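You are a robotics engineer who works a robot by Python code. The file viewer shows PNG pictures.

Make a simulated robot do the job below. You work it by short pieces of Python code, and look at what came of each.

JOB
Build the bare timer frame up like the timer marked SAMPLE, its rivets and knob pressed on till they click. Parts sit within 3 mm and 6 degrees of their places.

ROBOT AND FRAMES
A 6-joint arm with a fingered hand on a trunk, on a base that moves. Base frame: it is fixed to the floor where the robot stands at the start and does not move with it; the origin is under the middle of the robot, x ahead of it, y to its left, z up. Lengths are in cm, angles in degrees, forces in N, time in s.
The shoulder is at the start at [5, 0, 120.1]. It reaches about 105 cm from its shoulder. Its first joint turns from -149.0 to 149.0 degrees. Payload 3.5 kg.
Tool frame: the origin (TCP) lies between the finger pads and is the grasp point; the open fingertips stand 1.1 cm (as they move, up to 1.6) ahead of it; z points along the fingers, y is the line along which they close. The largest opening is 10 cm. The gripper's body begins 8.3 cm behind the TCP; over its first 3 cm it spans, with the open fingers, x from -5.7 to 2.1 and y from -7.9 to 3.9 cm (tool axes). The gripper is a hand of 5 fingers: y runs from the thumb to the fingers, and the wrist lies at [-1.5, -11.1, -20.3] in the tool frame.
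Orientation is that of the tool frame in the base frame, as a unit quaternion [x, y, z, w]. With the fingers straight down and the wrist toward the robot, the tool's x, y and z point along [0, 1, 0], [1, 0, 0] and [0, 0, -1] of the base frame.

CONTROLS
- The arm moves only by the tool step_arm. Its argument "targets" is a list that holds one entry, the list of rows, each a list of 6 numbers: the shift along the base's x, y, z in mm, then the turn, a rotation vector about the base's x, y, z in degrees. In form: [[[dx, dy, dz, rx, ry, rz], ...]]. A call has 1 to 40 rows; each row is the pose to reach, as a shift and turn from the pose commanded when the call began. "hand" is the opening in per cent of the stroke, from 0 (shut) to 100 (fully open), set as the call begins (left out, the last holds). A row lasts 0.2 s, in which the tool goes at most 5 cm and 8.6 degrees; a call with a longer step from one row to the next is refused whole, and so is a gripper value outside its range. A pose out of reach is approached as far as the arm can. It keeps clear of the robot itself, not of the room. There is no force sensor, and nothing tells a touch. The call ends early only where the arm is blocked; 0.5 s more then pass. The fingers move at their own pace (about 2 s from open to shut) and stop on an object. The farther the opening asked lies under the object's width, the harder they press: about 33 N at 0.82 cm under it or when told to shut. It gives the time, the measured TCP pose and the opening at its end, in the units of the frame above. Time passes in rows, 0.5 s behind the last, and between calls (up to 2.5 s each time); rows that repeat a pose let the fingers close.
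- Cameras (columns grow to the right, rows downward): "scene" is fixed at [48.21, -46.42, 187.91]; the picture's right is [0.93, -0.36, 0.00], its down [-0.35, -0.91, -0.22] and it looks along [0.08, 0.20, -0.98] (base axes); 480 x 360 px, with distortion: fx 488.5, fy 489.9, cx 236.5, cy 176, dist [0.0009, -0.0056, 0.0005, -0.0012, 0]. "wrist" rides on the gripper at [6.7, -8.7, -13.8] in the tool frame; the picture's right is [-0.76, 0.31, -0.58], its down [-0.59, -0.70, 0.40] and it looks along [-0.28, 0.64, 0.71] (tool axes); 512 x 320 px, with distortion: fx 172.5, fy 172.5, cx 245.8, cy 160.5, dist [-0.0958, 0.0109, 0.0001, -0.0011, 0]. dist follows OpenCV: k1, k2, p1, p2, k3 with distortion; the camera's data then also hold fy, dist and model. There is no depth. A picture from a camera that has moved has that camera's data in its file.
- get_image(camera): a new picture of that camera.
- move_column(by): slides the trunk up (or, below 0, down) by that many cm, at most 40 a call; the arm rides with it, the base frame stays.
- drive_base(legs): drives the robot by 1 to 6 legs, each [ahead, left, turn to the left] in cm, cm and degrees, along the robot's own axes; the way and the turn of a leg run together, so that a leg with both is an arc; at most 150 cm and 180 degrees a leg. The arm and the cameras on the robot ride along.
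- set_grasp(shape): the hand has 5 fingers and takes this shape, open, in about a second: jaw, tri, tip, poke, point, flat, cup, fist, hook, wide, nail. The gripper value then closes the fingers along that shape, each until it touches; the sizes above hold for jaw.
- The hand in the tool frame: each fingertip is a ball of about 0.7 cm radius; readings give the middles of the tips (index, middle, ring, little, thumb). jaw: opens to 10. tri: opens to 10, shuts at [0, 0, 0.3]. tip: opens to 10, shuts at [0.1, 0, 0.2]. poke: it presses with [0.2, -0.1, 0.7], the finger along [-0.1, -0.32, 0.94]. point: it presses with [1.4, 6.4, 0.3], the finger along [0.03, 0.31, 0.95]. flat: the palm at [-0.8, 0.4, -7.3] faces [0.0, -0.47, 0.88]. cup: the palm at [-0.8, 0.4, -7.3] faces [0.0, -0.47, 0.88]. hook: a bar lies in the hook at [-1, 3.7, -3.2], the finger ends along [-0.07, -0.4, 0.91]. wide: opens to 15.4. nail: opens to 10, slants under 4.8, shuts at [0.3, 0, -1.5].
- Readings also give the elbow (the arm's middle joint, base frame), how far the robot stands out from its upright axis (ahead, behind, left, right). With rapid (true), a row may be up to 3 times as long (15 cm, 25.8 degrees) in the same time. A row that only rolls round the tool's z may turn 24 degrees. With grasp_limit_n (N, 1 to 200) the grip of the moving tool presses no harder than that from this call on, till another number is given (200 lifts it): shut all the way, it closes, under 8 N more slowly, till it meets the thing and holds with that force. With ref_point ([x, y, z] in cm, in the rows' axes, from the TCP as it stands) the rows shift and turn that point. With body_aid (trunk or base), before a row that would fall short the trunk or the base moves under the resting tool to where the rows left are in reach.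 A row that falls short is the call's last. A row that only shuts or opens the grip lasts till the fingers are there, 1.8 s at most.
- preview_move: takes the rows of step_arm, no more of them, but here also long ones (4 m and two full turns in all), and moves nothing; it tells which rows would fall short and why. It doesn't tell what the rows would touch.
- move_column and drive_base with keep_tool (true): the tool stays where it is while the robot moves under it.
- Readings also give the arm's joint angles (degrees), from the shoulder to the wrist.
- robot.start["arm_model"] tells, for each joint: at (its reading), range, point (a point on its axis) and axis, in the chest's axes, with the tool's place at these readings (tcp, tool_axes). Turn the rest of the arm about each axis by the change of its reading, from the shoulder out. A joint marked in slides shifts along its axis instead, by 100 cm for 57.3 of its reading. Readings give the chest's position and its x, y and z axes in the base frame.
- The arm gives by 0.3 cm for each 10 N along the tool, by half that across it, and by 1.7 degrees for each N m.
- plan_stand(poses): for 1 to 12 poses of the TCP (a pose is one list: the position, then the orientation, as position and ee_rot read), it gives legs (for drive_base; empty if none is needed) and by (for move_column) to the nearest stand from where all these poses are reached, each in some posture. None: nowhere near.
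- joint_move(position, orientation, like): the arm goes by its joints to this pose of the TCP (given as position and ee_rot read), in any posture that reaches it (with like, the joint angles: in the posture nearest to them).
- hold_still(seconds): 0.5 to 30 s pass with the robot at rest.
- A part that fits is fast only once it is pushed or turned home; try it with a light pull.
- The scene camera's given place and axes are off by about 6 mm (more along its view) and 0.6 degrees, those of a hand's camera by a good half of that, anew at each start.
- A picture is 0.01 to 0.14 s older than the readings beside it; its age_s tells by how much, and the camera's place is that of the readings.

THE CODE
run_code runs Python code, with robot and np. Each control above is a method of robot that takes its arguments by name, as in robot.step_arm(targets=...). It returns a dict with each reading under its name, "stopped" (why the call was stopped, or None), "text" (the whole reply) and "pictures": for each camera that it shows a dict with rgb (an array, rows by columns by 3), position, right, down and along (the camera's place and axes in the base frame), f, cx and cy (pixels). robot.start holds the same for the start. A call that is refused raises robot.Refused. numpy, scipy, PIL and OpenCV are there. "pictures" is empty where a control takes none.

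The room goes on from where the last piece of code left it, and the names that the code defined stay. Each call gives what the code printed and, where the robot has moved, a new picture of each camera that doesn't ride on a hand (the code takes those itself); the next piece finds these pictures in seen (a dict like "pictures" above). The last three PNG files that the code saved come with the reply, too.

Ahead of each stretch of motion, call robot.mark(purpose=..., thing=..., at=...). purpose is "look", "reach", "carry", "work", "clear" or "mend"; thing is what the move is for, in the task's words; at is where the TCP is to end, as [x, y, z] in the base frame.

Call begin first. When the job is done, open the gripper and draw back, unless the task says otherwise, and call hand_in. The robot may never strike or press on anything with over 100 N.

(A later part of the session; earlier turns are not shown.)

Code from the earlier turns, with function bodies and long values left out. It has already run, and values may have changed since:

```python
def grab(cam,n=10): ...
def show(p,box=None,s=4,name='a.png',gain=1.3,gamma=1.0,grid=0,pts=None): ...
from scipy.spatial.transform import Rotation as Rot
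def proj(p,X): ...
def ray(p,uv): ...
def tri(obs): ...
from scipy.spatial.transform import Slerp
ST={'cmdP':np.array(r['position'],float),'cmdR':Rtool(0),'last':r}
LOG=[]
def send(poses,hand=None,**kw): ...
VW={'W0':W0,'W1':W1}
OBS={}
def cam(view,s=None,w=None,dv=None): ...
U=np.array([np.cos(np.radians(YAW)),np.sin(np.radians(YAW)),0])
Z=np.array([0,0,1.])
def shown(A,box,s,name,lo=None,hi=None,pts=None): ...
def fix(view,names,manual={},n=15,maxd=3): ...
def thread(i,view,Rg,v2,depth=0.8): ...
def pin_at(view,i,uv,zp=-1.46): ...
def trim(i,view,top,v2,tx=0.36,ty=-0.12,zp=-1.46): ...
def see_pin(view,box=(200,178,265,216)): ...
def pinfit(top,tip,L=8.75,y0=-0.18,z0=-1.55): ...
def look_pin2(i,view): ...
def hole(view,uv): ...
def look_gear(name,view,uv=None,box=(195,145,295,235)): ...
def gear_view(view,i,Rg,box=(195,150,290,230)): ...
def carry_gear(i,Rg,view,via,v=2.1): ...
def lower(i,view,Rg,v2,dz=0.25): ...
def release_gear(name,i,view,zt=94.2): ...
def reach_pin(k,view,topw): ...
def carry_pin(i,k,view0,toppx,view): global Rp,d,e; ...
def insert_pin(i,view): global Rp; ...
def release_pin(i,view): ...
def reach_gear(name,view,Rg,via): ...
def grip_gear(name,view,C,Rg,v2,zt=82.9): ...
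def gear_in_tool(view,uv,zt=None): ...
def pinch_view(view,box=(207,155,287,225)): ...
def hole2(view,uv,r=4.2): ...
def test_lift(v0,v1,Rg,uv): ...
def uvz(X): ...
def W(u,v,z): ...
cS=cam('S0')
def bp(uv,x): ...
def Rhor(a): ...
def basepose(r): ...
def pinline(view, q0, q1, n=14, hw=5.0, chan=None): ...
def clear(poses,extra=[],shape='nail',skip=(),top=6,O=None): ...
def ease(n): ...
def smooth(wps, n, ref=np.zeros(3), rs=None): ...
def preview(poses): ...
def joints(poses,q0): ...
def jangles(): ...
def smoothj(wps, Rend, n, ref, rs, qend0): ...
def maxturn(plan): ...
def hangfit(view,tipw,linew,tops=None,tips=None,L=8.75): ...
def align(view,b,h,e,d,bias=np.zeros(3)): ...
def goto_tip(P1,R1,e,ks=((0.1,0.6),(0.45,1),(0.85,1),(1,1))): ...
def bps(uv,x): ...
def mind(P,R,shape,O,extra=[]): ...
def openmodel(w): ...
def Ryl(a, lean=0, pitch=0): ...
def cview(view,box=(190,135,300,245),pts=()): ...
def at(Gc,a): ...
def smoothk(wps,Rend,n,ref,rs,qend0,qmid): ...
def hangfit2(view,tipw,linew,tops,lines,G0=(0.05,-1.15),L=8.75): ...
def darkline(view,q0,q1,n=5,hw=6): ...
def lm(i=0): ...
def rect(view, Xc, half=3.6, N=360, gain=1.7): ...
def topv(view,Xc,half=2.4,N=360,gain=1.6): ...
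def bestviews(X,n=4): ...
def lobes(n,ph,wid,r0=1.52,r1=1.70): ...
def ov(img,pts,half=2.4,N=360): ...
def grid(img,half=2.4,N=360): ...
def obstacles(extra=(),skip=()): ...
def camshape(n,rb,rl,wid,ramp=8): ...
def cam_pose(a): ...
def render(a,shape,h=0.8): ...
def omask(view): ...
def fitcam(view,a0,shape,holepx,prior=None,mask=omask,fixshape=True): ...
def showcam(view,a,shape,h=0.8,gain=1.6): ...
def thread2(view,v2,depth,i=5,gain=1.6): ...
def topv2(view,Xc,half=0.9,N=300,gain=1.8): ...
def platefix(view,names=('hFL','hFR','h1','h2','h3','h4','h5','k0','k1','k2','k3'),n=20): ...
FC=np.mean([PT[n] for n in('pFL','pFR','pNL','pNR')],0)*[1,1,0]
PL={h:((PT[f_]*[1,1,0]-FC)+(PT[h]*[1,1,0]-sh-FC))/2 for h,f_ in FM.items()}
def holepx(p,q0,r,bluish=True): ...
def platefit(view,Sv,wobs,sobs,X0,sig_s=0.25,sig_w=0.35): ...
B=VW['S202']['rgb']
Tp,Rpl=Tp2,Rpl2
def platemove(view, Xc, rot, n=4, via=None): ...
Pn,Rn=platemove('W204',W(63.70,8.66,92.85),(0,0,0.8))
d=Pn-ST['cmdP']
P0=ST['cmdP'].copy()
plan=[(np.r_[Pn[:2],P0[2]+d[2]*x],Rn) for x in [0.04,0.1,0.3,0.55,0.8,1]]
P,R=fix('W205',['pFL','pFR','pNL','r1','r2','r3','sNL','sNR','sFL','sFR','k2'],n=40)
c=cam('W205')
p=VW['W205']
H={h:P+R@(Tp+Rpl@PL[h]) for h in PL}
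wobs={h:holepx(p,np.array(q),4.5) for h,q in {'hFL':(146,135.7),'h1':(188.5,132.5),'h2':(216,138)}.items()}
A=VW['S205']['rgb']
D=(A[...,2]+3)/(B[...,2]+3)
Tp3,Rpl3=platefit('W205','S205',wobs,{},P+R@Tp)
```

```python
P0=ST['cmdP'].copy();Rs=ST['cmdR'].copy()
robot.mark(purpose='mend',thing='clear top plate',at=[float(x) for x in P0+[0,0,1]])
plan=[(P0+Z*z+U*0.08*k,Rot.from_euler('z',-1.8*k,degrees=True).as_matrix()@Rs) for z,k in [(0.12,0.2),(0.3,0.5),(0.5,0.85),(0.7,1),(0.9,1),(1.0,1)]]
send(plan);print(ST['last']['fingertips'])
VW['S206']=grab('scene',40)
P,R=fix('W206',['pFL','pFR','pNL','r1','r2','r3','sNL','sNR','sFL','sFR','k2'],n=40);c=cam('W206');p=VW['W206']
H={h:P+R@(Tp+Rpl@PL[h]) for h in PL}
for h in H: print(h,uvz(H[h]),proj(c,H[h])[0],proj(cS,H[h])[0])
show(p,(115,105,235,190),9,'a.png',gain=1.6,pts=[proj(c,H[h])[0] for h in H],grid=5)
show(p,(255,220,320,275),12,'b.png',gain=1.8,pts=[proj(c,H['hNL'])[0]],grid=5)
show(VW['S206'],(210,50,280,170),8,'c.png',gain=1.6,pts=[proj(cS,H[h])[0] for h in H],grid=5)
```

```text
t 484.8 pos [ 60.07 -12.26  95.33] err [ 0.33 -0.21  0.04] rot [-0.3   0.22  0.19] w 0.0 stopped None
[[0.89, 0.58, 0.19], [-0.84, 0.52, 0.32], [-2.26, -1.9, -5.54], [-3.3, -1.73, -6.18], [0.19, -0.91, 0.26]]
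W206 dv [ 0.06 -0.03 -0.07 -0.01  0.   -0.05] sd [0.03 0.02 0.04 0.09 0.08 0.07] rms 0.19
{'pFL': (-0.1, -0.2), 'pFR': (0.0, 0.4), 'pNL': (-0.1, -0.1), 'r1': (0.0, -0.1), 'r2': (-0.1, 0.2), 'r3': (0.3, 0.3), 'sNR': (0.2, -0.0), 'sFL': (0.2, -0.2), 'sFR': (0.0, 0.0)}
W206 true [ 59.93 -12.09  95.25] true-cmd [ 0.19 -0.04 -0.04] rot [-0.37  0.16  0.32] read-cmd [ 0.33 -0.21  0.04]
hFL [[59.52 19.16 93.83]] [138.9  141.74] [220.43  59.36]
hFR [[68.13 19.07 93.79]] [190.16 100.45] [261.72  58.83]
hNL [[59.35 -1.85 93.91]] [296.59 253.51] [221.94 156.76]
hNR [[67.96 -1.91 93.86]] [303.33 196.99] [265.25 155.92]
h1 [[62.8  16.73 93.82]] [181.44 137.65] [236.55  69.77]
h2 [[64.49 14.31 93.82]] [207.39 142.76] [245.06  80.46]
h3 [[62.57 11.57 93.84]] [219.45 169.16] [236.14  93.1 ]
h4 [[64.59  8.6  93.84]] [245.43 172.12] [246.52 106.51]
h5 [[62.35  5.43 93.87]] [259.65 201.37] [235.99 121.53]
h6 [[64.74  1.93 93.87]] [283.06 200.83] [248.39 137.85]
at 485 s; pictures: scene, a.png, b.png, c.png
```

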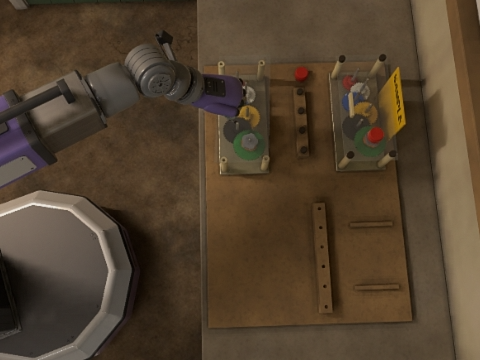

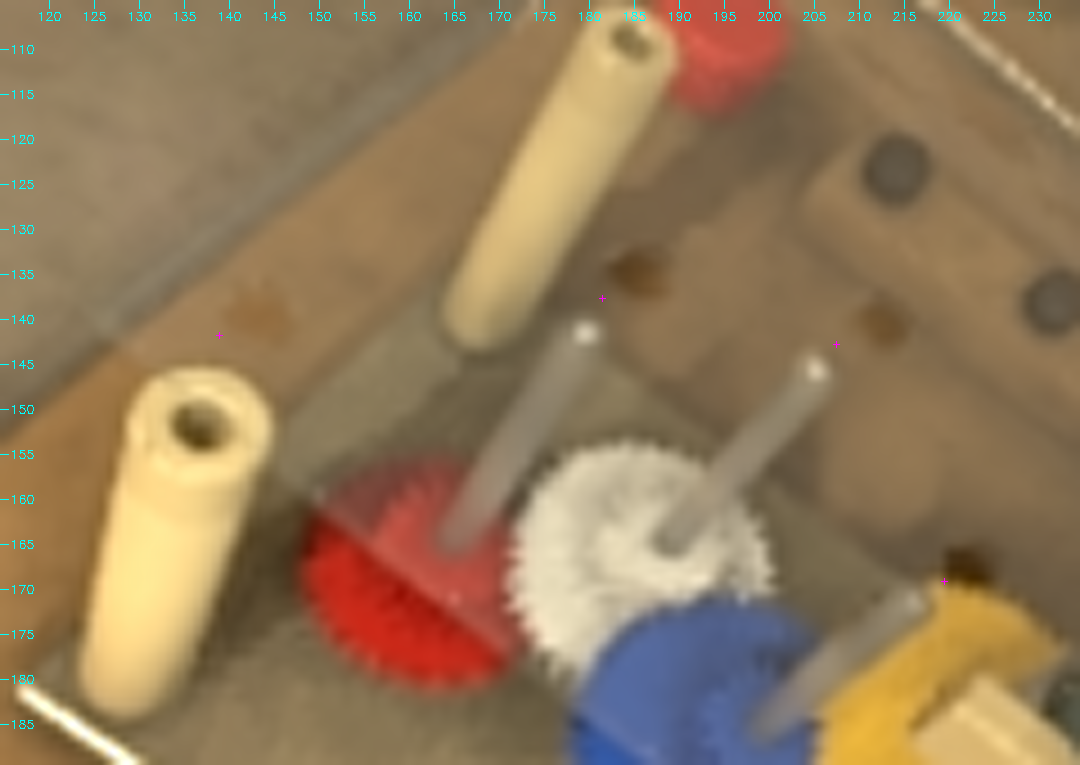

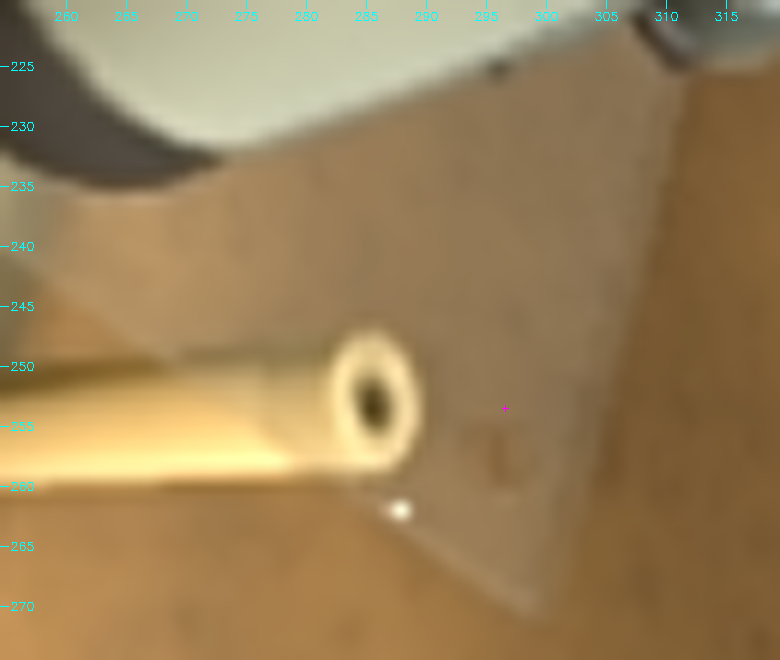

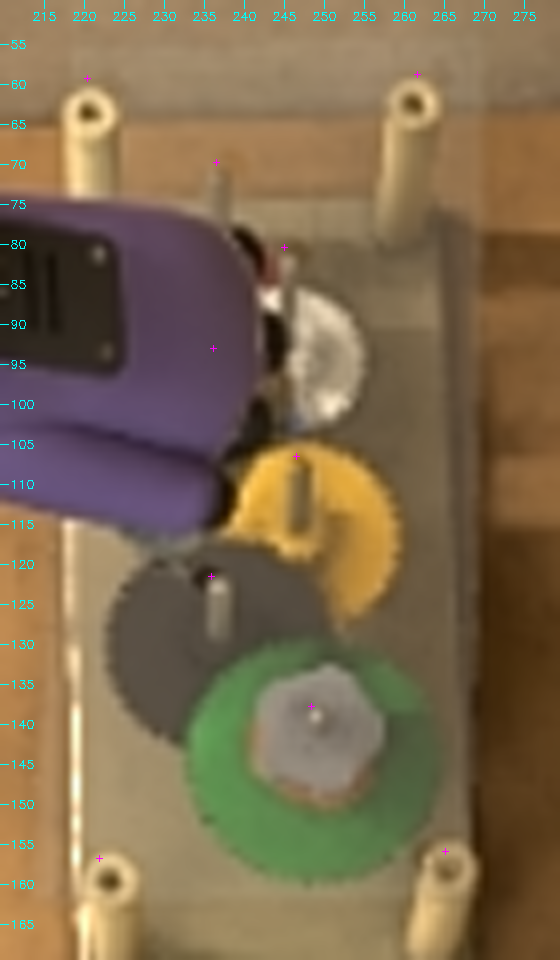

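```python
wobs={h:holepx(p,np.array(q),4.5) for h,q in {'hFL':(143.5,139.2),'h1':(185.4,135),'h2':(212.7,140.6),'hNL':(296.3,257.5)}.items()};print(wobs)
wobs['h3']=np.array([222.3,168.0])
A=VW['S206']['rgb'];D=(A[...,2]+3)/(B[...,2]+3)
Tp3,Rpl3=platefit('W206','S206',wobs,{},P+R@Tp)
H={h:P+R@(Tp3+Rpl3@PL[h]) for h in PL}
for h in PL: print(h,uvz(H[h]),uvz(FC+PL[h]),proj(cS,H[h]))
shown(D,(210,48,275,90),14,'a.png',0.9,1.35,pts=[proj(cS,H[h])[0] for h in H])
shown(np.log(D),(210,95,275,170),12,'b.png',-0.1,1.2,pts=[proj(cS,H[h])[0] for h in H])
show(VW['S206'],(225,100,260,150),20,'c.png',gain=1.8,grid=5,pts=[proj(cS,H[h])[0] for h in H])
for q,qs in [((179.6,141.4),(236.6,71)),((205,145.7),(245.4,82.2)),((215.6,171.2),(235.8,94.4))]:
    X,e=tri([(c,np.array(q)),(cS,np.array(qs))]);print(uvz(X),e)
```

```text
{'hFL': array([143.41, 139.86]), 'h1': array([185.42, 135.17]), 'h2': array([212.6 , 140.76]), 'hNL': array([295.89, 257.67])}
plate [[63.73  8.39 94.31]] rot u,v,z [[-1.59 -8.51 -3.7 ]] scene shift [[-0.  0. -0.]] sd [0.04 0.02 0.06 0.83 0.98 0.3 ]
res [-0.3 -0.   1.2  0.6 -0.7 -0.7  0.   0.1 -0.   0. ]
hFL [[60.17 19.14 93.43]] [[59.5  19.09  0.  ]] [[223.61  60.24]]
hFR [[68.67 18.61 94.71]] [[68.12 19.09  0.  ]] [[264.66  58.75]]
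hNL [[58.83 -1.82 93.92]] [[59.55 -1.92  0.  ]] [[219.32 156.67]]
hNR [[67.33 -2.32 95.2 ]] [[68.16 -1.89  0.  ]] [[262.55 156.22]]
h1 [[63.28 16.55 93.97]] [[62.81 16.7   0.  ]] [[238.88  70.2 ]]
h2 [[64.81 14.04 94.28]] [[64.52 14.29  0.  ]] [[246.7   80.67]]
h3 [[62.76 11.41 94.07]] [[62.63 11.53  0.  ]] [[237.1   93.37]]
h4 [[64.59  8.34 94.44]] [[64.69  8.58  0.  ]] [[246.63 106.64]]
h5 [[62.21  5.3  94.18]] [[62.48  5.4   0.  ]] [[235.28 121.66]]
h6 [[64.36  1.67 94.62]] [[64.9   1.91  0.  ]] [[246.66 137.96]]
[[62.8  16.72 93.17]] [array([-0.1, -0.4]), array([-0.1,  0.2])]
[[64.58 14.28 93.04]] [array([0. , 0.1]), array([ 0., -0.])]
[[62.53 11.63 93.1 ]] [array([0.1, 0.4]), array([ 0.1, -0.2])]
at 485 s; pictures: a.png, b.png, c.png
```

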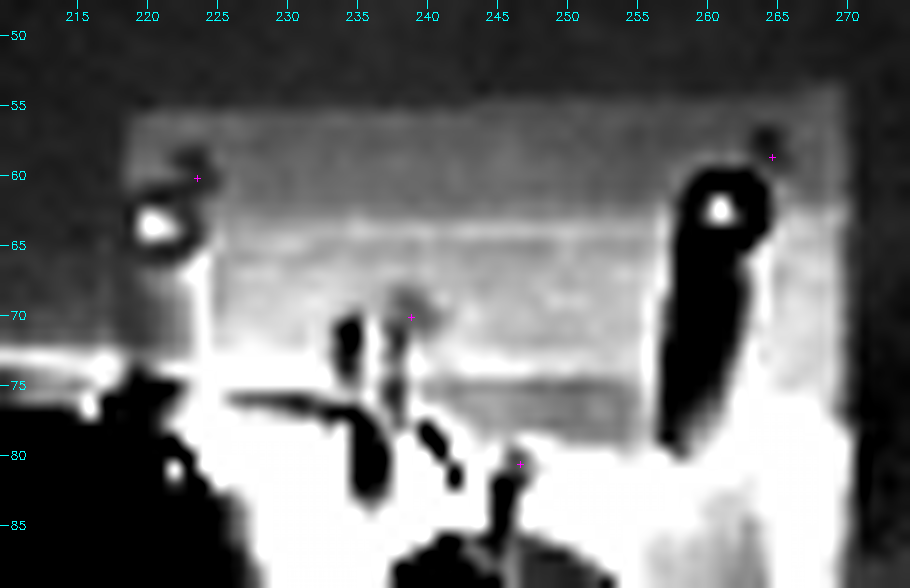

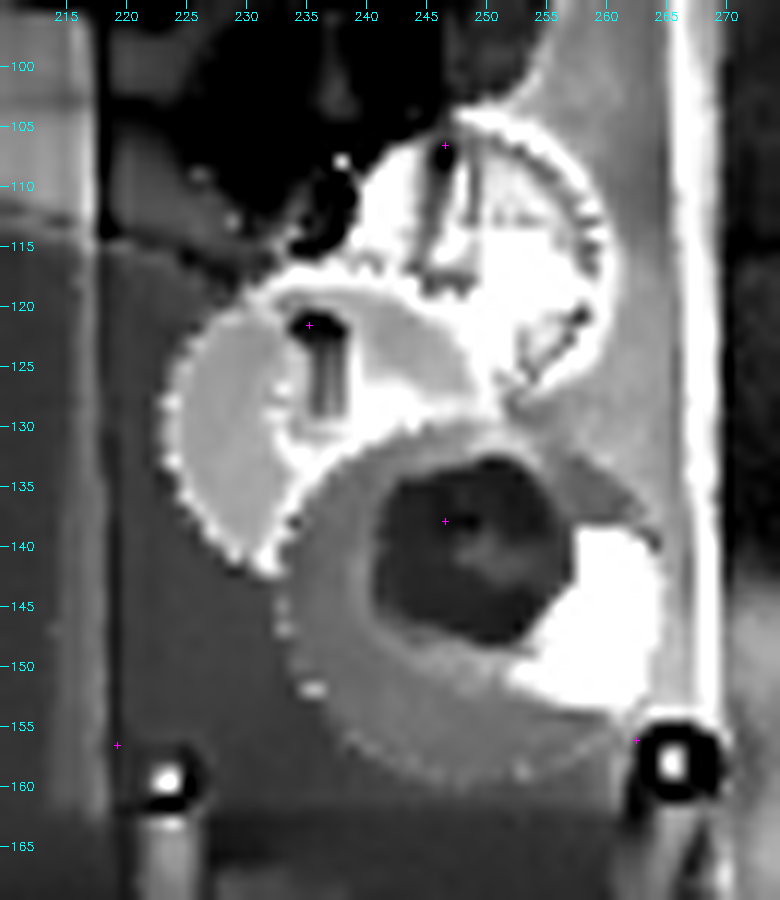

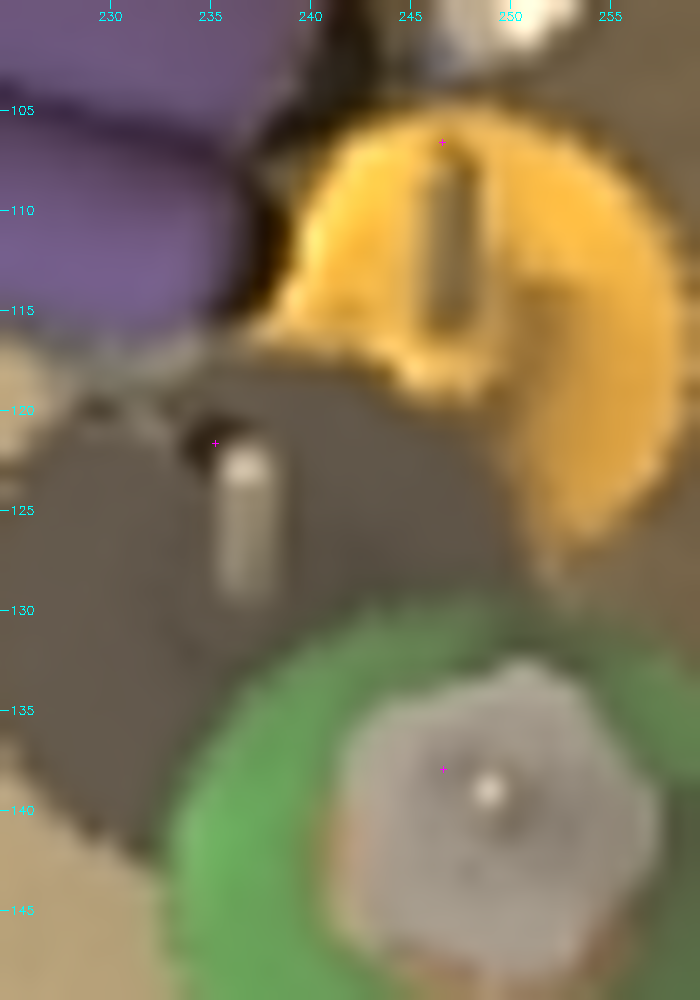

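```python
pS={'rgb':np.repeat((D*100)[...,None],3,2)}
sobs={'hFL':np.array([223.4,59.6]),'hFR':np.array([264.4,57.9]),'h1':np.array([239.0,69.8]),'h5':np.array([235.2,122.0]),'h2':np.array([246.6,80.5])}
Tp3,Rpl3=platefit('W206','S206',wobs,sobs,P+R@Tp)
print(Tp3,Tp)
Tp,Rpl=Tp3,Rpl3
Pn,Rn=platemove('W206',W(63.82,8.60,93.75),(0,0,0.0))
print(Pn-ST['cmdP'],uvz(np.degrees(Rot.from_matrix(Rn@ST['cmdR'].T).as_rotvec())))
sl=Slerp([0,1],Rot.from_matrix(np.array([ST['cmdR'],Rn])))
Xa=ST['cmdP']+ST['cmdR']@Tp;Xb=Pn+Rn@Tp
plan=[]
for x in ease(7):
    x=min(x,1);Rr=sl(x).as_matrix();plan.append((Xa+(Xb-Xa)*x-Rr@Tp,Rr))
for P_,R_ in plan: print([round(float((P_+R_@(Tp+Rpl@PL[h]))[2]),2) for h in ['h1','h2','h3','h4','h5','h6','hFL','hNL']])
preview(plan)
```

```text
plate [[63.71  8.39 94.34]] rot u,v,z [[-1.09 -8.47 -3.48]] scene shift [[0.03 0.03 0.03]] sd [0.03 0.02 0.05 0.52 0.73 0.17]
res [-0.8 -0.3  1.4  0.3 -0.3 -0.8 -0.5 -0.   0.5  0.4 -0.2  1.1  0.3  1.5 -1.2  0.2  0.6 -1.8 -0.1 -0.6]
[-0.32  3.13  1.04] [-0.1   3.13  1.53]
[ 0.26 -0.09 -0.13] [[1.14 8.44 3.54]]
[94.15, 94.41, 94.16, 94.47, 94.18, 94.55, 93.67, 93.82]
[94.11, 94.33, 94.11, 94.38, 94.13, 94.44, 93.69, 93.81]
[94.03, 94.19, 94.03, 94.22, 94.03, 94.26, 93.73, 93.79]
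[93.95, 94.03, 93.93, 94.04, 93.92, 94.04, 93.78, 93.76]
[93.89, 93.92, 93.87, 93.9, 93.84, 93.88, 93.82, 93.74]
[93.86, 93.85, 93.82, 93.82, 93.78, 93.78, 93.85, 93.72]
[93.84, 93.83, 93.81, 93.79, 93.76, 93.74, 93.86, 93.71]
every row is in reach
fingertips at the last pose, as now bent (base frame): [[61.0, -11.6, 94.9], [60.5, -13.3, 94.7], [58.4, -14.4, 100.7], [58.4, -15.3, 101.4], [59.4, -12.0, 94.9]]
at 485 s; pictures: scene
```

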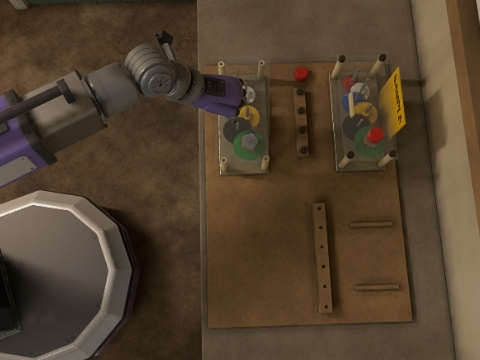

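```python
send(plan);print(ST['last']['fingertips'])
def platelook(k):
    global P,R,c,p,H,D
    VW['S%d'%k]=grab('scene',40)
    P,R=fix('W%d'%k,['pFL','pFR','pNL','r1','r2','r3','sNL','sNR','sFL','sFR','k2'],n=40);c=cam('W%d'%k);p=VW['W%d'%k]
    H={h:P+R@(Tp+Rpl@PL[h]) for h in PL}
    for h in H: print(h,uvz(H[h]),uvz(H[h]-FC-PL[h])[0,:2],proj(c,H[h])[0],proj(cS,H[h])[0])
    A=VW['S%d'%k]['rgb'];D=(A[...,2]+3)/(B[...,2]+3)
    show(p,(115,105,235,190),9,'a.png',gain=1.6,pts=[proj(c,H[h])[0] for h in H],grid=5)
    show(p,(255,220,320,275),12,'b.png',gain=1.8,pts=[proj(c,H['hNL'])[0]],grid=5)
    show(VW['S%d'%k],(210,50,280,170),8,'c.png',gain=1.6,pts=[proj(cS,H[h])[0] for h in H],grid=5)
platelook(207)
```

```text
t 486.4 pos [ 60.25 -12.39  95.19] err [ 0.25 -0.25  0.03] rot [-0.14  0.05 -0.05] w 0.0 stopped None
[[0.89, 0.58, 0.19], [-0.84, 0.52, 0.32], [-2.26, -1.9, -5.54], [-3.3, -1.73, -6.18], [0.01, -0.91, 0.37]]
W207 dv [ 0.01  0.12  0.03  0.03 -0.06 -0.1 ] sd [0.03 0.02 0.04 0.1  0.09 0.08] rms 0.24
{'pFL': (-0.2, -0.2), 'pFR': (0.3, 0.1), 'pNL': (-0.2, 0.0), 'r1': (-0.4, 0.1), 'r2': (0.0, -0.1), 'r3': (0.2, 0.5), 'sNR': (0.2, 0.0), 'sFL': (0.1, -0.2), 'sFR': (0.5, -0.3)}
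W207 true [ 60.2  -12.28  95.11] true-cmd [ 0.2  -0.14 -0.05] rot [-0.2  -0.18 -0.01] read-cmd [ 0.25 -0.25  0.03]
hFL [[59.61 19.03 93.78]] [ 0.11 -0.06] [143.12 139.76] [220.91  60.03]
hFR [[68.23 18.98 93.82]] [ 0.11 -0.11] [198.45  95.63] [262.21  59.12]
hNL [[59.54 -1.98 93.68]] [-0.01 -0.06] [295.71 257.66] [222.97 157.67]
hNR [[68.15 -2.   93.72]] [-0.01 -0.11] [311.75 199.36] [266.21 156.51]
h1 [[62.91 16.62 93.79]] [ 0.1  -0.08] [185.91 135.26] [237.08  70.34]
h2 [[64.61 14.2  93.78]] [ 0.08 -0.09] [212.48 140.46] [245.65  81.  ]
h3 [[62.7  11.45 93.76]] [ 0.07 -0.08] [222.48 168.13] [236.8   93.76]
h4 [[64.74  8.49 93.76]] [ 0.05 -0.09] [250.12 171.61] [247.24 107.13]
h5 [[62.52  5.32 93.73]] [ 0.03 -0.08] [262.03 202.49] [236.81 122.27]
h6 [[64.92  1.82 93.72]] [ 0.01 -0.09] [288.1  202.75] [249.28 138.53]
at 486 s; pictures: scene, a.png, b.png, c.png
```

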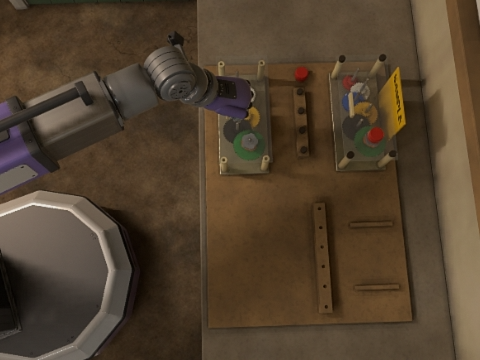

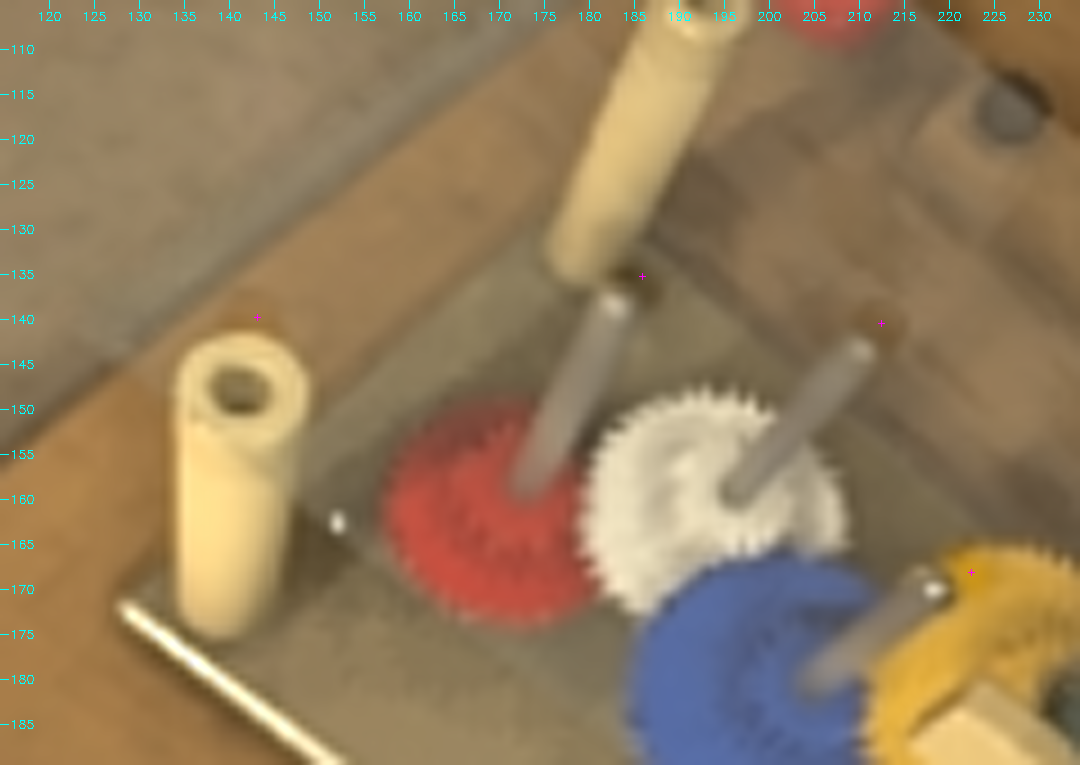

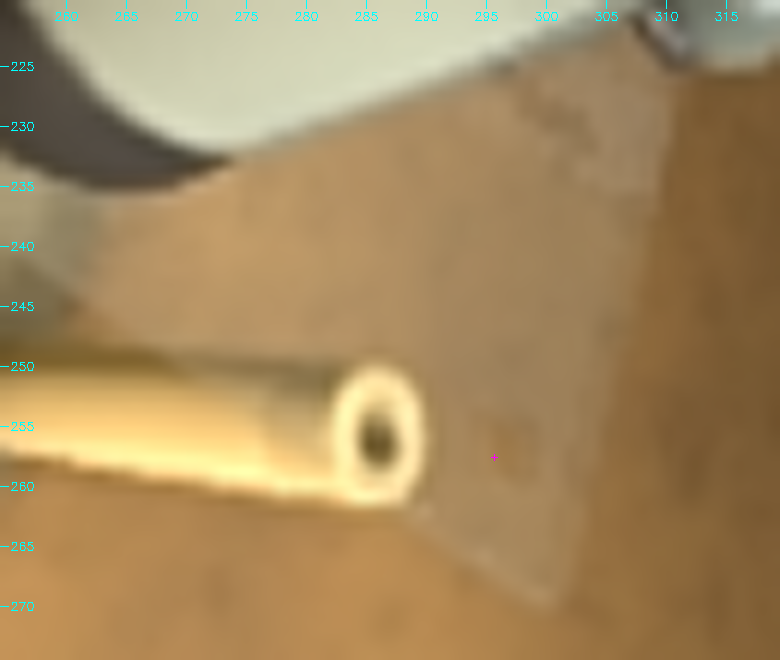

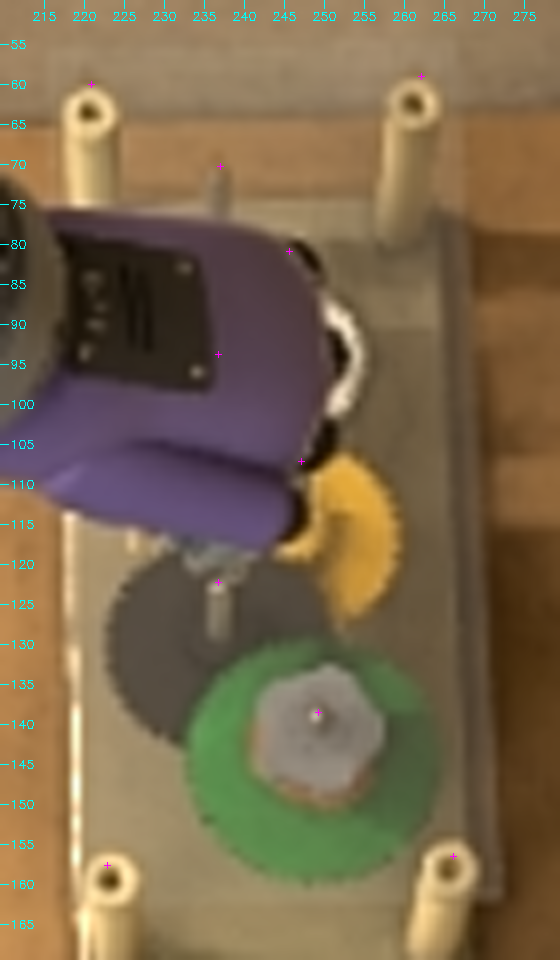

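```python
def chroma(v): 
    A=VW[v]['rgb'];return (A[...,2]+3)/(A[...,0]+3)
C0=chroma('S202')
for v,nm in [('S203','a.png'),('S207','b.png')]:
    shown(chroma(v)/C0,(205,45,280,175),8,nm,0.95,1.35)
shown(D,(210,48,275,90),14,'c.png',0.9,1.35,pts=[proj(cS,H[h])[0] for h in H])
```

```text
at 486 s; pictures: a.png, b.png, c.png
```

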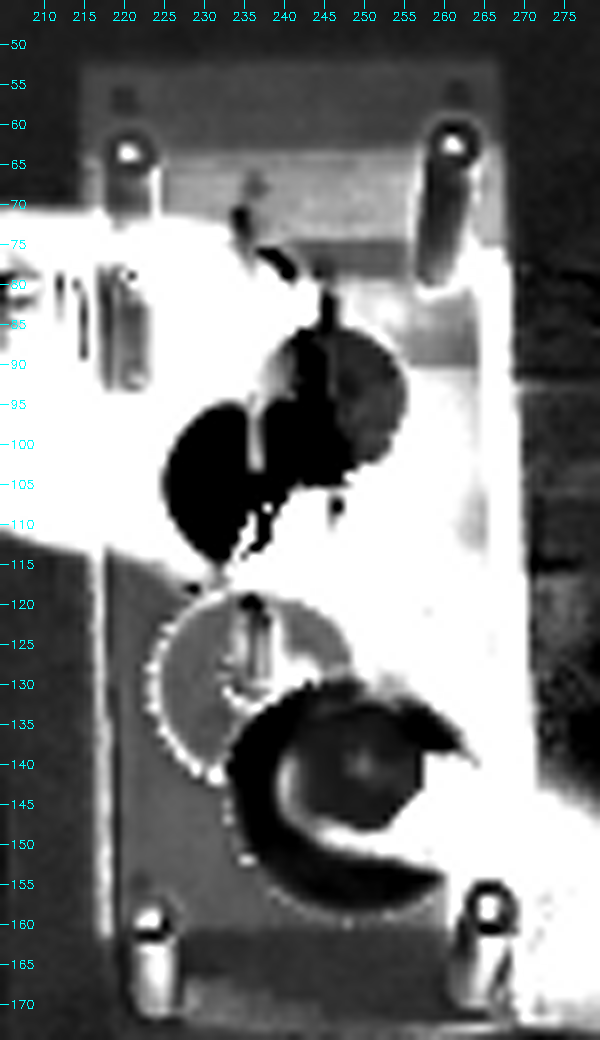

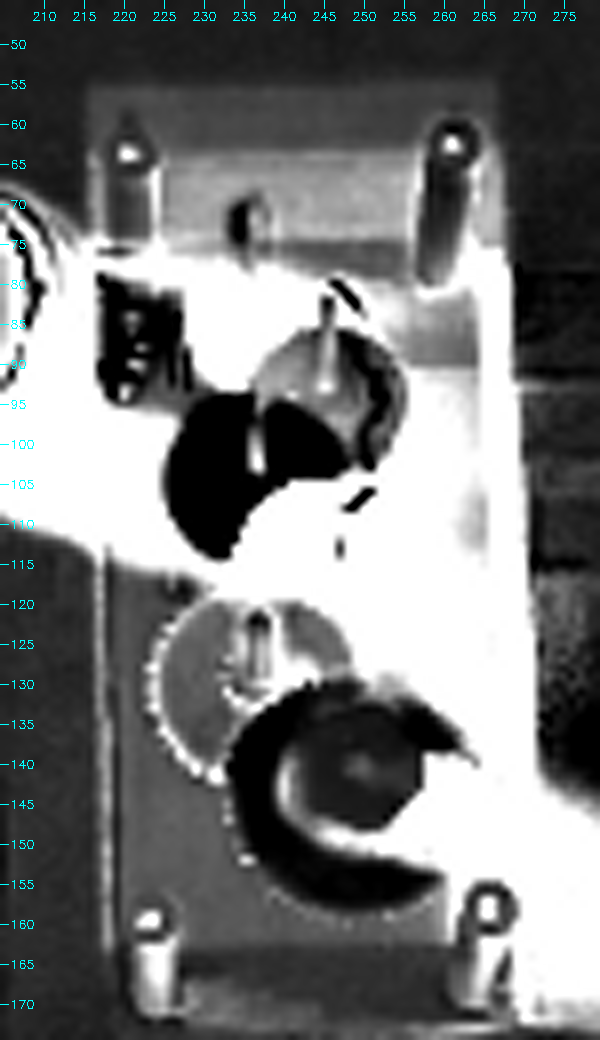

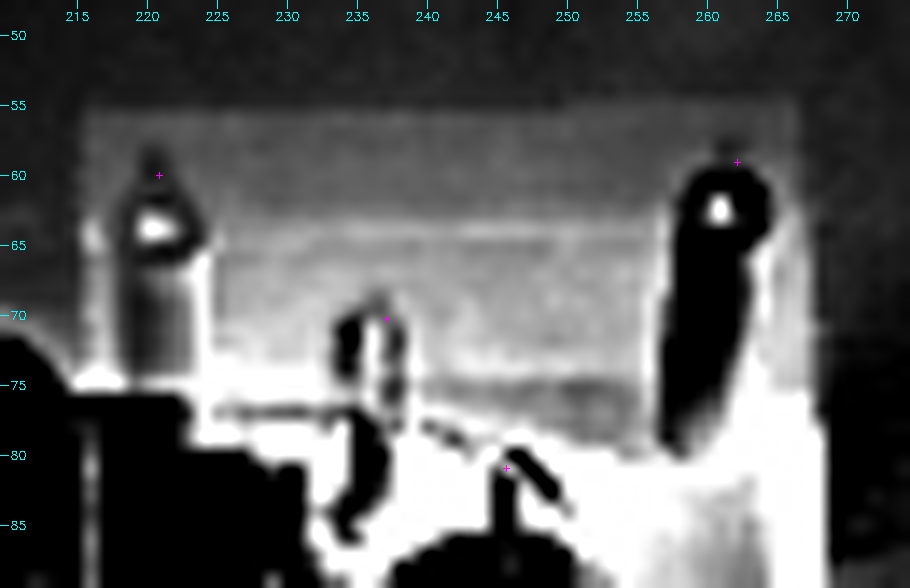

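```python
wobs={'hFL':np.array([142.2,140.0]),'h1':np.array([184.8,135.8]),'h2':np.array([212.0,141.0]),'h3':np.array([222.0,168.3]),'hNL':holepx(p,np.array([296.5,257.3]),4.5)};print(wobs['hNL'])
sobs={'hFL':np.array([220.4,59.6]),'hFR':np.array([261.7,58.7]),'h1':np.array([236.5,70.0]),'hNL':np.array([222.8,157.3])}
Tp,Rpl=platefit('W207','S207',wobs,sobs,P+R@Tp)
for h in PL: print(h,uvz(P+R@(Tp+Rpl@PL[h])-FC-PL[h]))
X=P+R@Tp;print(uvz(X))
P0=ST['cmdP'].copy();dxy=(W(63.82,8.60,0)-X)*[1,1,0];print(dxy)
robot.mark(purpose='carry',thing='clear top plate',at=[float(x) for x in P0-[0,0,1.55]])
if np.linalg.norm(dxy)<0.12:
    send([(P0+dxy-Z*z,ST['cmdR']) for z in [0.12,0.28,0.42,0.55,0.66]]);print(ST['last']['fingertips'])
    platelook(208)
```

```text
[296.85 257.09]
plate [[63.83  8.54 93.77]] rot u,v,z [[0.01 0.95 0.06]] scene shift [[-0.01  0.03  0.03]] sd [0.03 0.02 0.05 0.48 0.71 0.14]
res [-0.1  0.4  0.8 -0.6 -0.8 -0.8  0.3 -0.2 -0.4  1.  -0.4  0.2 -0.5  0.8  0.2 -0.   1.  -0.4]
hFL [[ 0.   -0.05 93.84]]
hFR [[ 0.   -0.04 93.7 ]]
hNL [[ 0.02 -0.05 93.84]]
hNR [[ 0.02 -0.04 93.7 ]]
h1 [[ 0.   -0.04 93.79]]
h2 [[ 0.01 -0.04 93.76]]
h3 [[ 0.01 -0.04 93.79]]
h4 [[ 0.01 -0.04 93.75]]
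h5 [[ 0.02 -0.04 93.79]]
h6 [[ 0.02 -0.04 93.75]]
[[63.83  8.54 93.77]]
[ 0.01  0.06 -0.  ]
t 487.6 pos [ 60.32 -12.1   94.52] err [ 0.31 -0.02  0.02] rot [-0.16 -0.11 -0.05] w 0.0 stopped None
[[0.89, 0.58, 0.19], [-0.84, 0.52, 0.32], [-2.26, -1.9, -5.54], [-3.3, -1.73, -6.18], [0.01, -0.91, 0.37]]
W208 dv [-0.02  0.06 -0.1   0.03  0.03 -0.04] sd [0.03 0.02 0.04 0.1  0.08 0.07] rms 0.43
{'pFL': (-0.2, -0.2), 'pFR': (0.4, 0.2), 'pNL': (-0.0, -0.1), 'r1': (-0.6, 0.6), 'r2': (-0.2, 0.5), 'r3': (-0.6, 1.0), 'sNR': (0.0, -0.1), 'sFL': (0.0, -0.1), 'sFR': (0.3, -0.6)}
W208 true [ 60.2  -12.2   94.45] true-cmd [ 0.19 -0.12 -0.04] rot [-0.2   0.11  0.12] read-cmd [ 0.31 -0.02  0.02]
hFL [[59.45 19.11 93.18]] [-0.06  0.02] [142.16 140.14] [220.19  61.03]
hFR [[68.06 19.14 92.99]] [-0.06  0.05] [197.14  96.31] [261.16  60.27]
hNL [[59.57 -1.9  93.21]] [0.01 0.02] [296.72 257.45] [223.14 157.91]
hNR [[68.18 -1.84 93.02]] [0.01 0.05] [311.36 198.93] [266.07 156.68]
h1 [[62.77 16.73 93.11]] [-0.05  0.03] [185.09 135.59] [236.35  71.3 ]
h2 [[64.48 14.33 93.08]] [-0.04  0.04] [211.71 140.72] [244.96  81.87]
h3 [[62.6  11.56 93.12]] [-0.03  0.03] [222.09 168.24] [236.3  94.5]
h4 [[64.67  8.62 93.08]] [-0.02  0.04] [249.69 171.6 ] [246.79 107.76]
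h5 [[62.47  5.43 93.13]] [-0.01  0.03] [262.1  202.37] [236.57 122.77]
h6 [[64.91  1.95 93.09]] [0.   0.04] [288.02 202.46] [249.11 138.88]
at 488 s; pictures: scene, a.png, b.png, c.png
```

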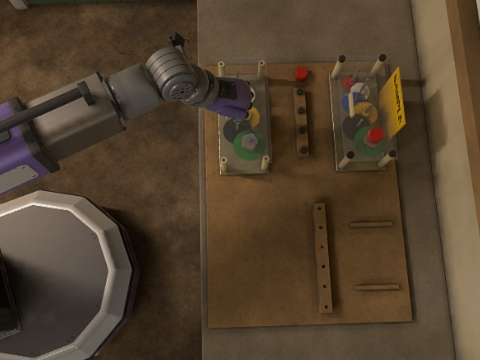

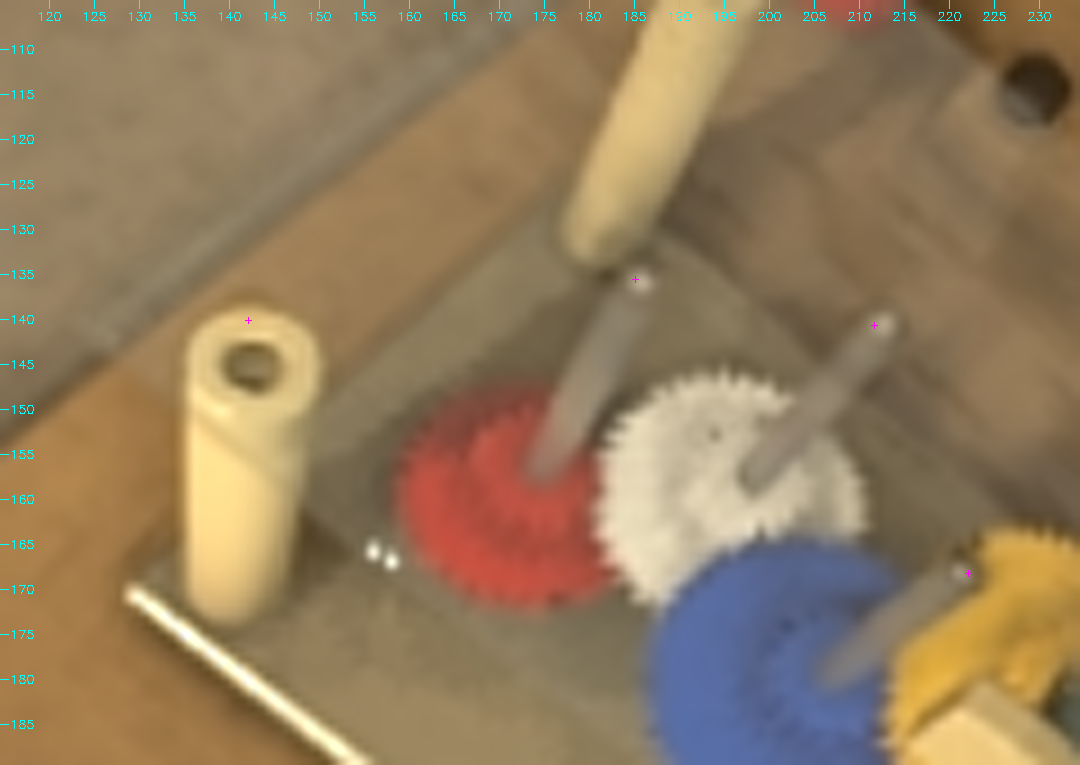

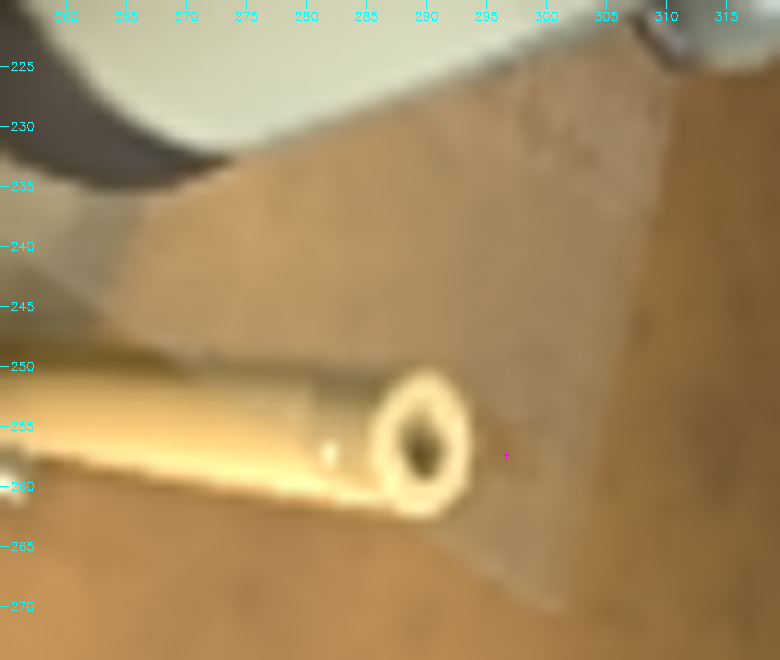

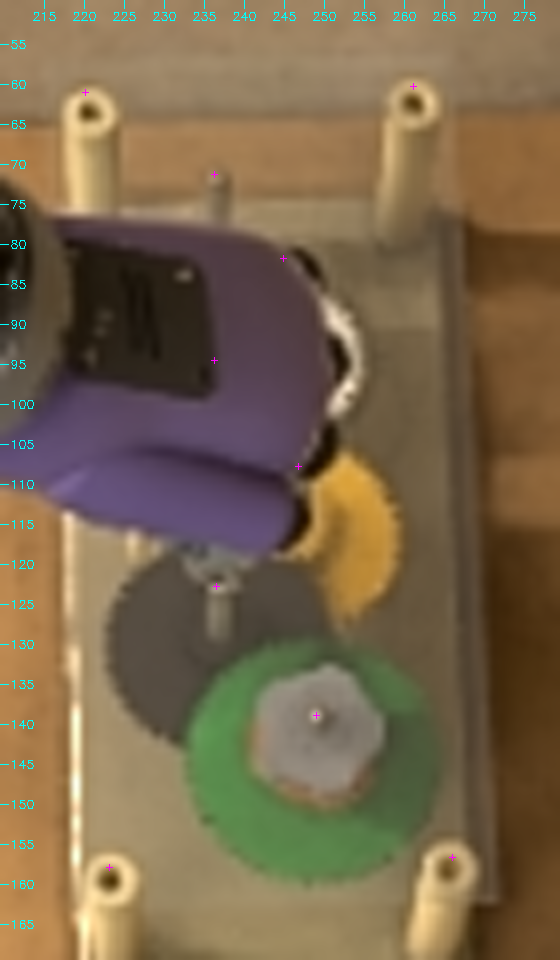

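```python
P0=ST['cmdP'].copy()
send([(P0+U*0.02-Z*z,ST['cmdR']) for z in [0.2,0.45,0.68,0.85,0.95]]);print(ST['last']['fingertips'])
platelook(209)
```

```text
t 488.7 pos [ 60.23 -12.21  93.62] err [ 0.2  -0.13  0.07] rot [-0.16 -0.11 -0.05] w 0.0 stopped None
[[0.89, 0.58, 0.19], [-0.84, 0.52, 0.32], [-2.26, -1.9, -5.54], [-3.3, -1.73, -6.18], [0.01, -0.91, 0.37]]
W209 dv [ 0.    0.   -0.05  0.01 -0.02 -0.05] sd [0.02 0.02 0.04 0.09 0.08 0.07] rms 0.43
{'pFL': (-0.2, -0.3), 'pFR': (0.4, 0.7), 'pNL': (-0.1, -0.1), 'r1': (-0.5, 0.2), 'r2': (-0.2, 0.4), 'r3': (-0.4, 0.7), 'sNL': (0.8, -0.7), 'sNR': (-0.3, 0.0), 'sFL': (0.4, -0.5), 'sFR': (0.2, -0.4)}
W209 true [ 60.2  -12.26  93.64] true-cmd [ 0.17 -0.17  0.09] rot [-0.26 -0.13  0.11] read-cmd [ 0.2  -0.13  0.07]
hFL [[59.47 19.06 92.36]] [-0.03 -0.03] [142.16 140.14] [220.44  63.02]
hFR [[68.09 19.09 92.21]] [-0.03 -0.  ] [197.14  96.31] [261.11  62.19]
hNL [[59.59 -1.95 92.38]] [ 0.04 -0.03] [296.72 257.45] [223.37 159.23]
hNR [[68.2  -1.9  92.24]] [ 0.04 -0.  ] [311.36 198.93] [265.97 157.96]
h1 [[62.79 16.68 92.31]] [-0.02 -0.02] [185.09 135.59] [236.48  73.19]
h2 [[64.51 14.27 92.28]] [-0.01 -0.02] [211.71 140.72] [245.02  83.68]
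h3 [[62.63 11.51 92.31]] [-0.   -0.02] [222.09 168.24] [236.42  96.24]
h4 [[64.69  8.57 92.28]] [ 0.01 -0.02] [249.69 171.6 ] [246.84 109.4 ]
h5 [[62.5   5.37 92.32]] [ 0.02 -0.02] [262.1  202.37] [236.69 124.32]
h6 [[64.93  1.9  92.29]] [ 0.03 -0.01] [288.02 202.46] [249.14 140.31]
at 489 s; pictures: scene, a.png, b.png, c.png
```

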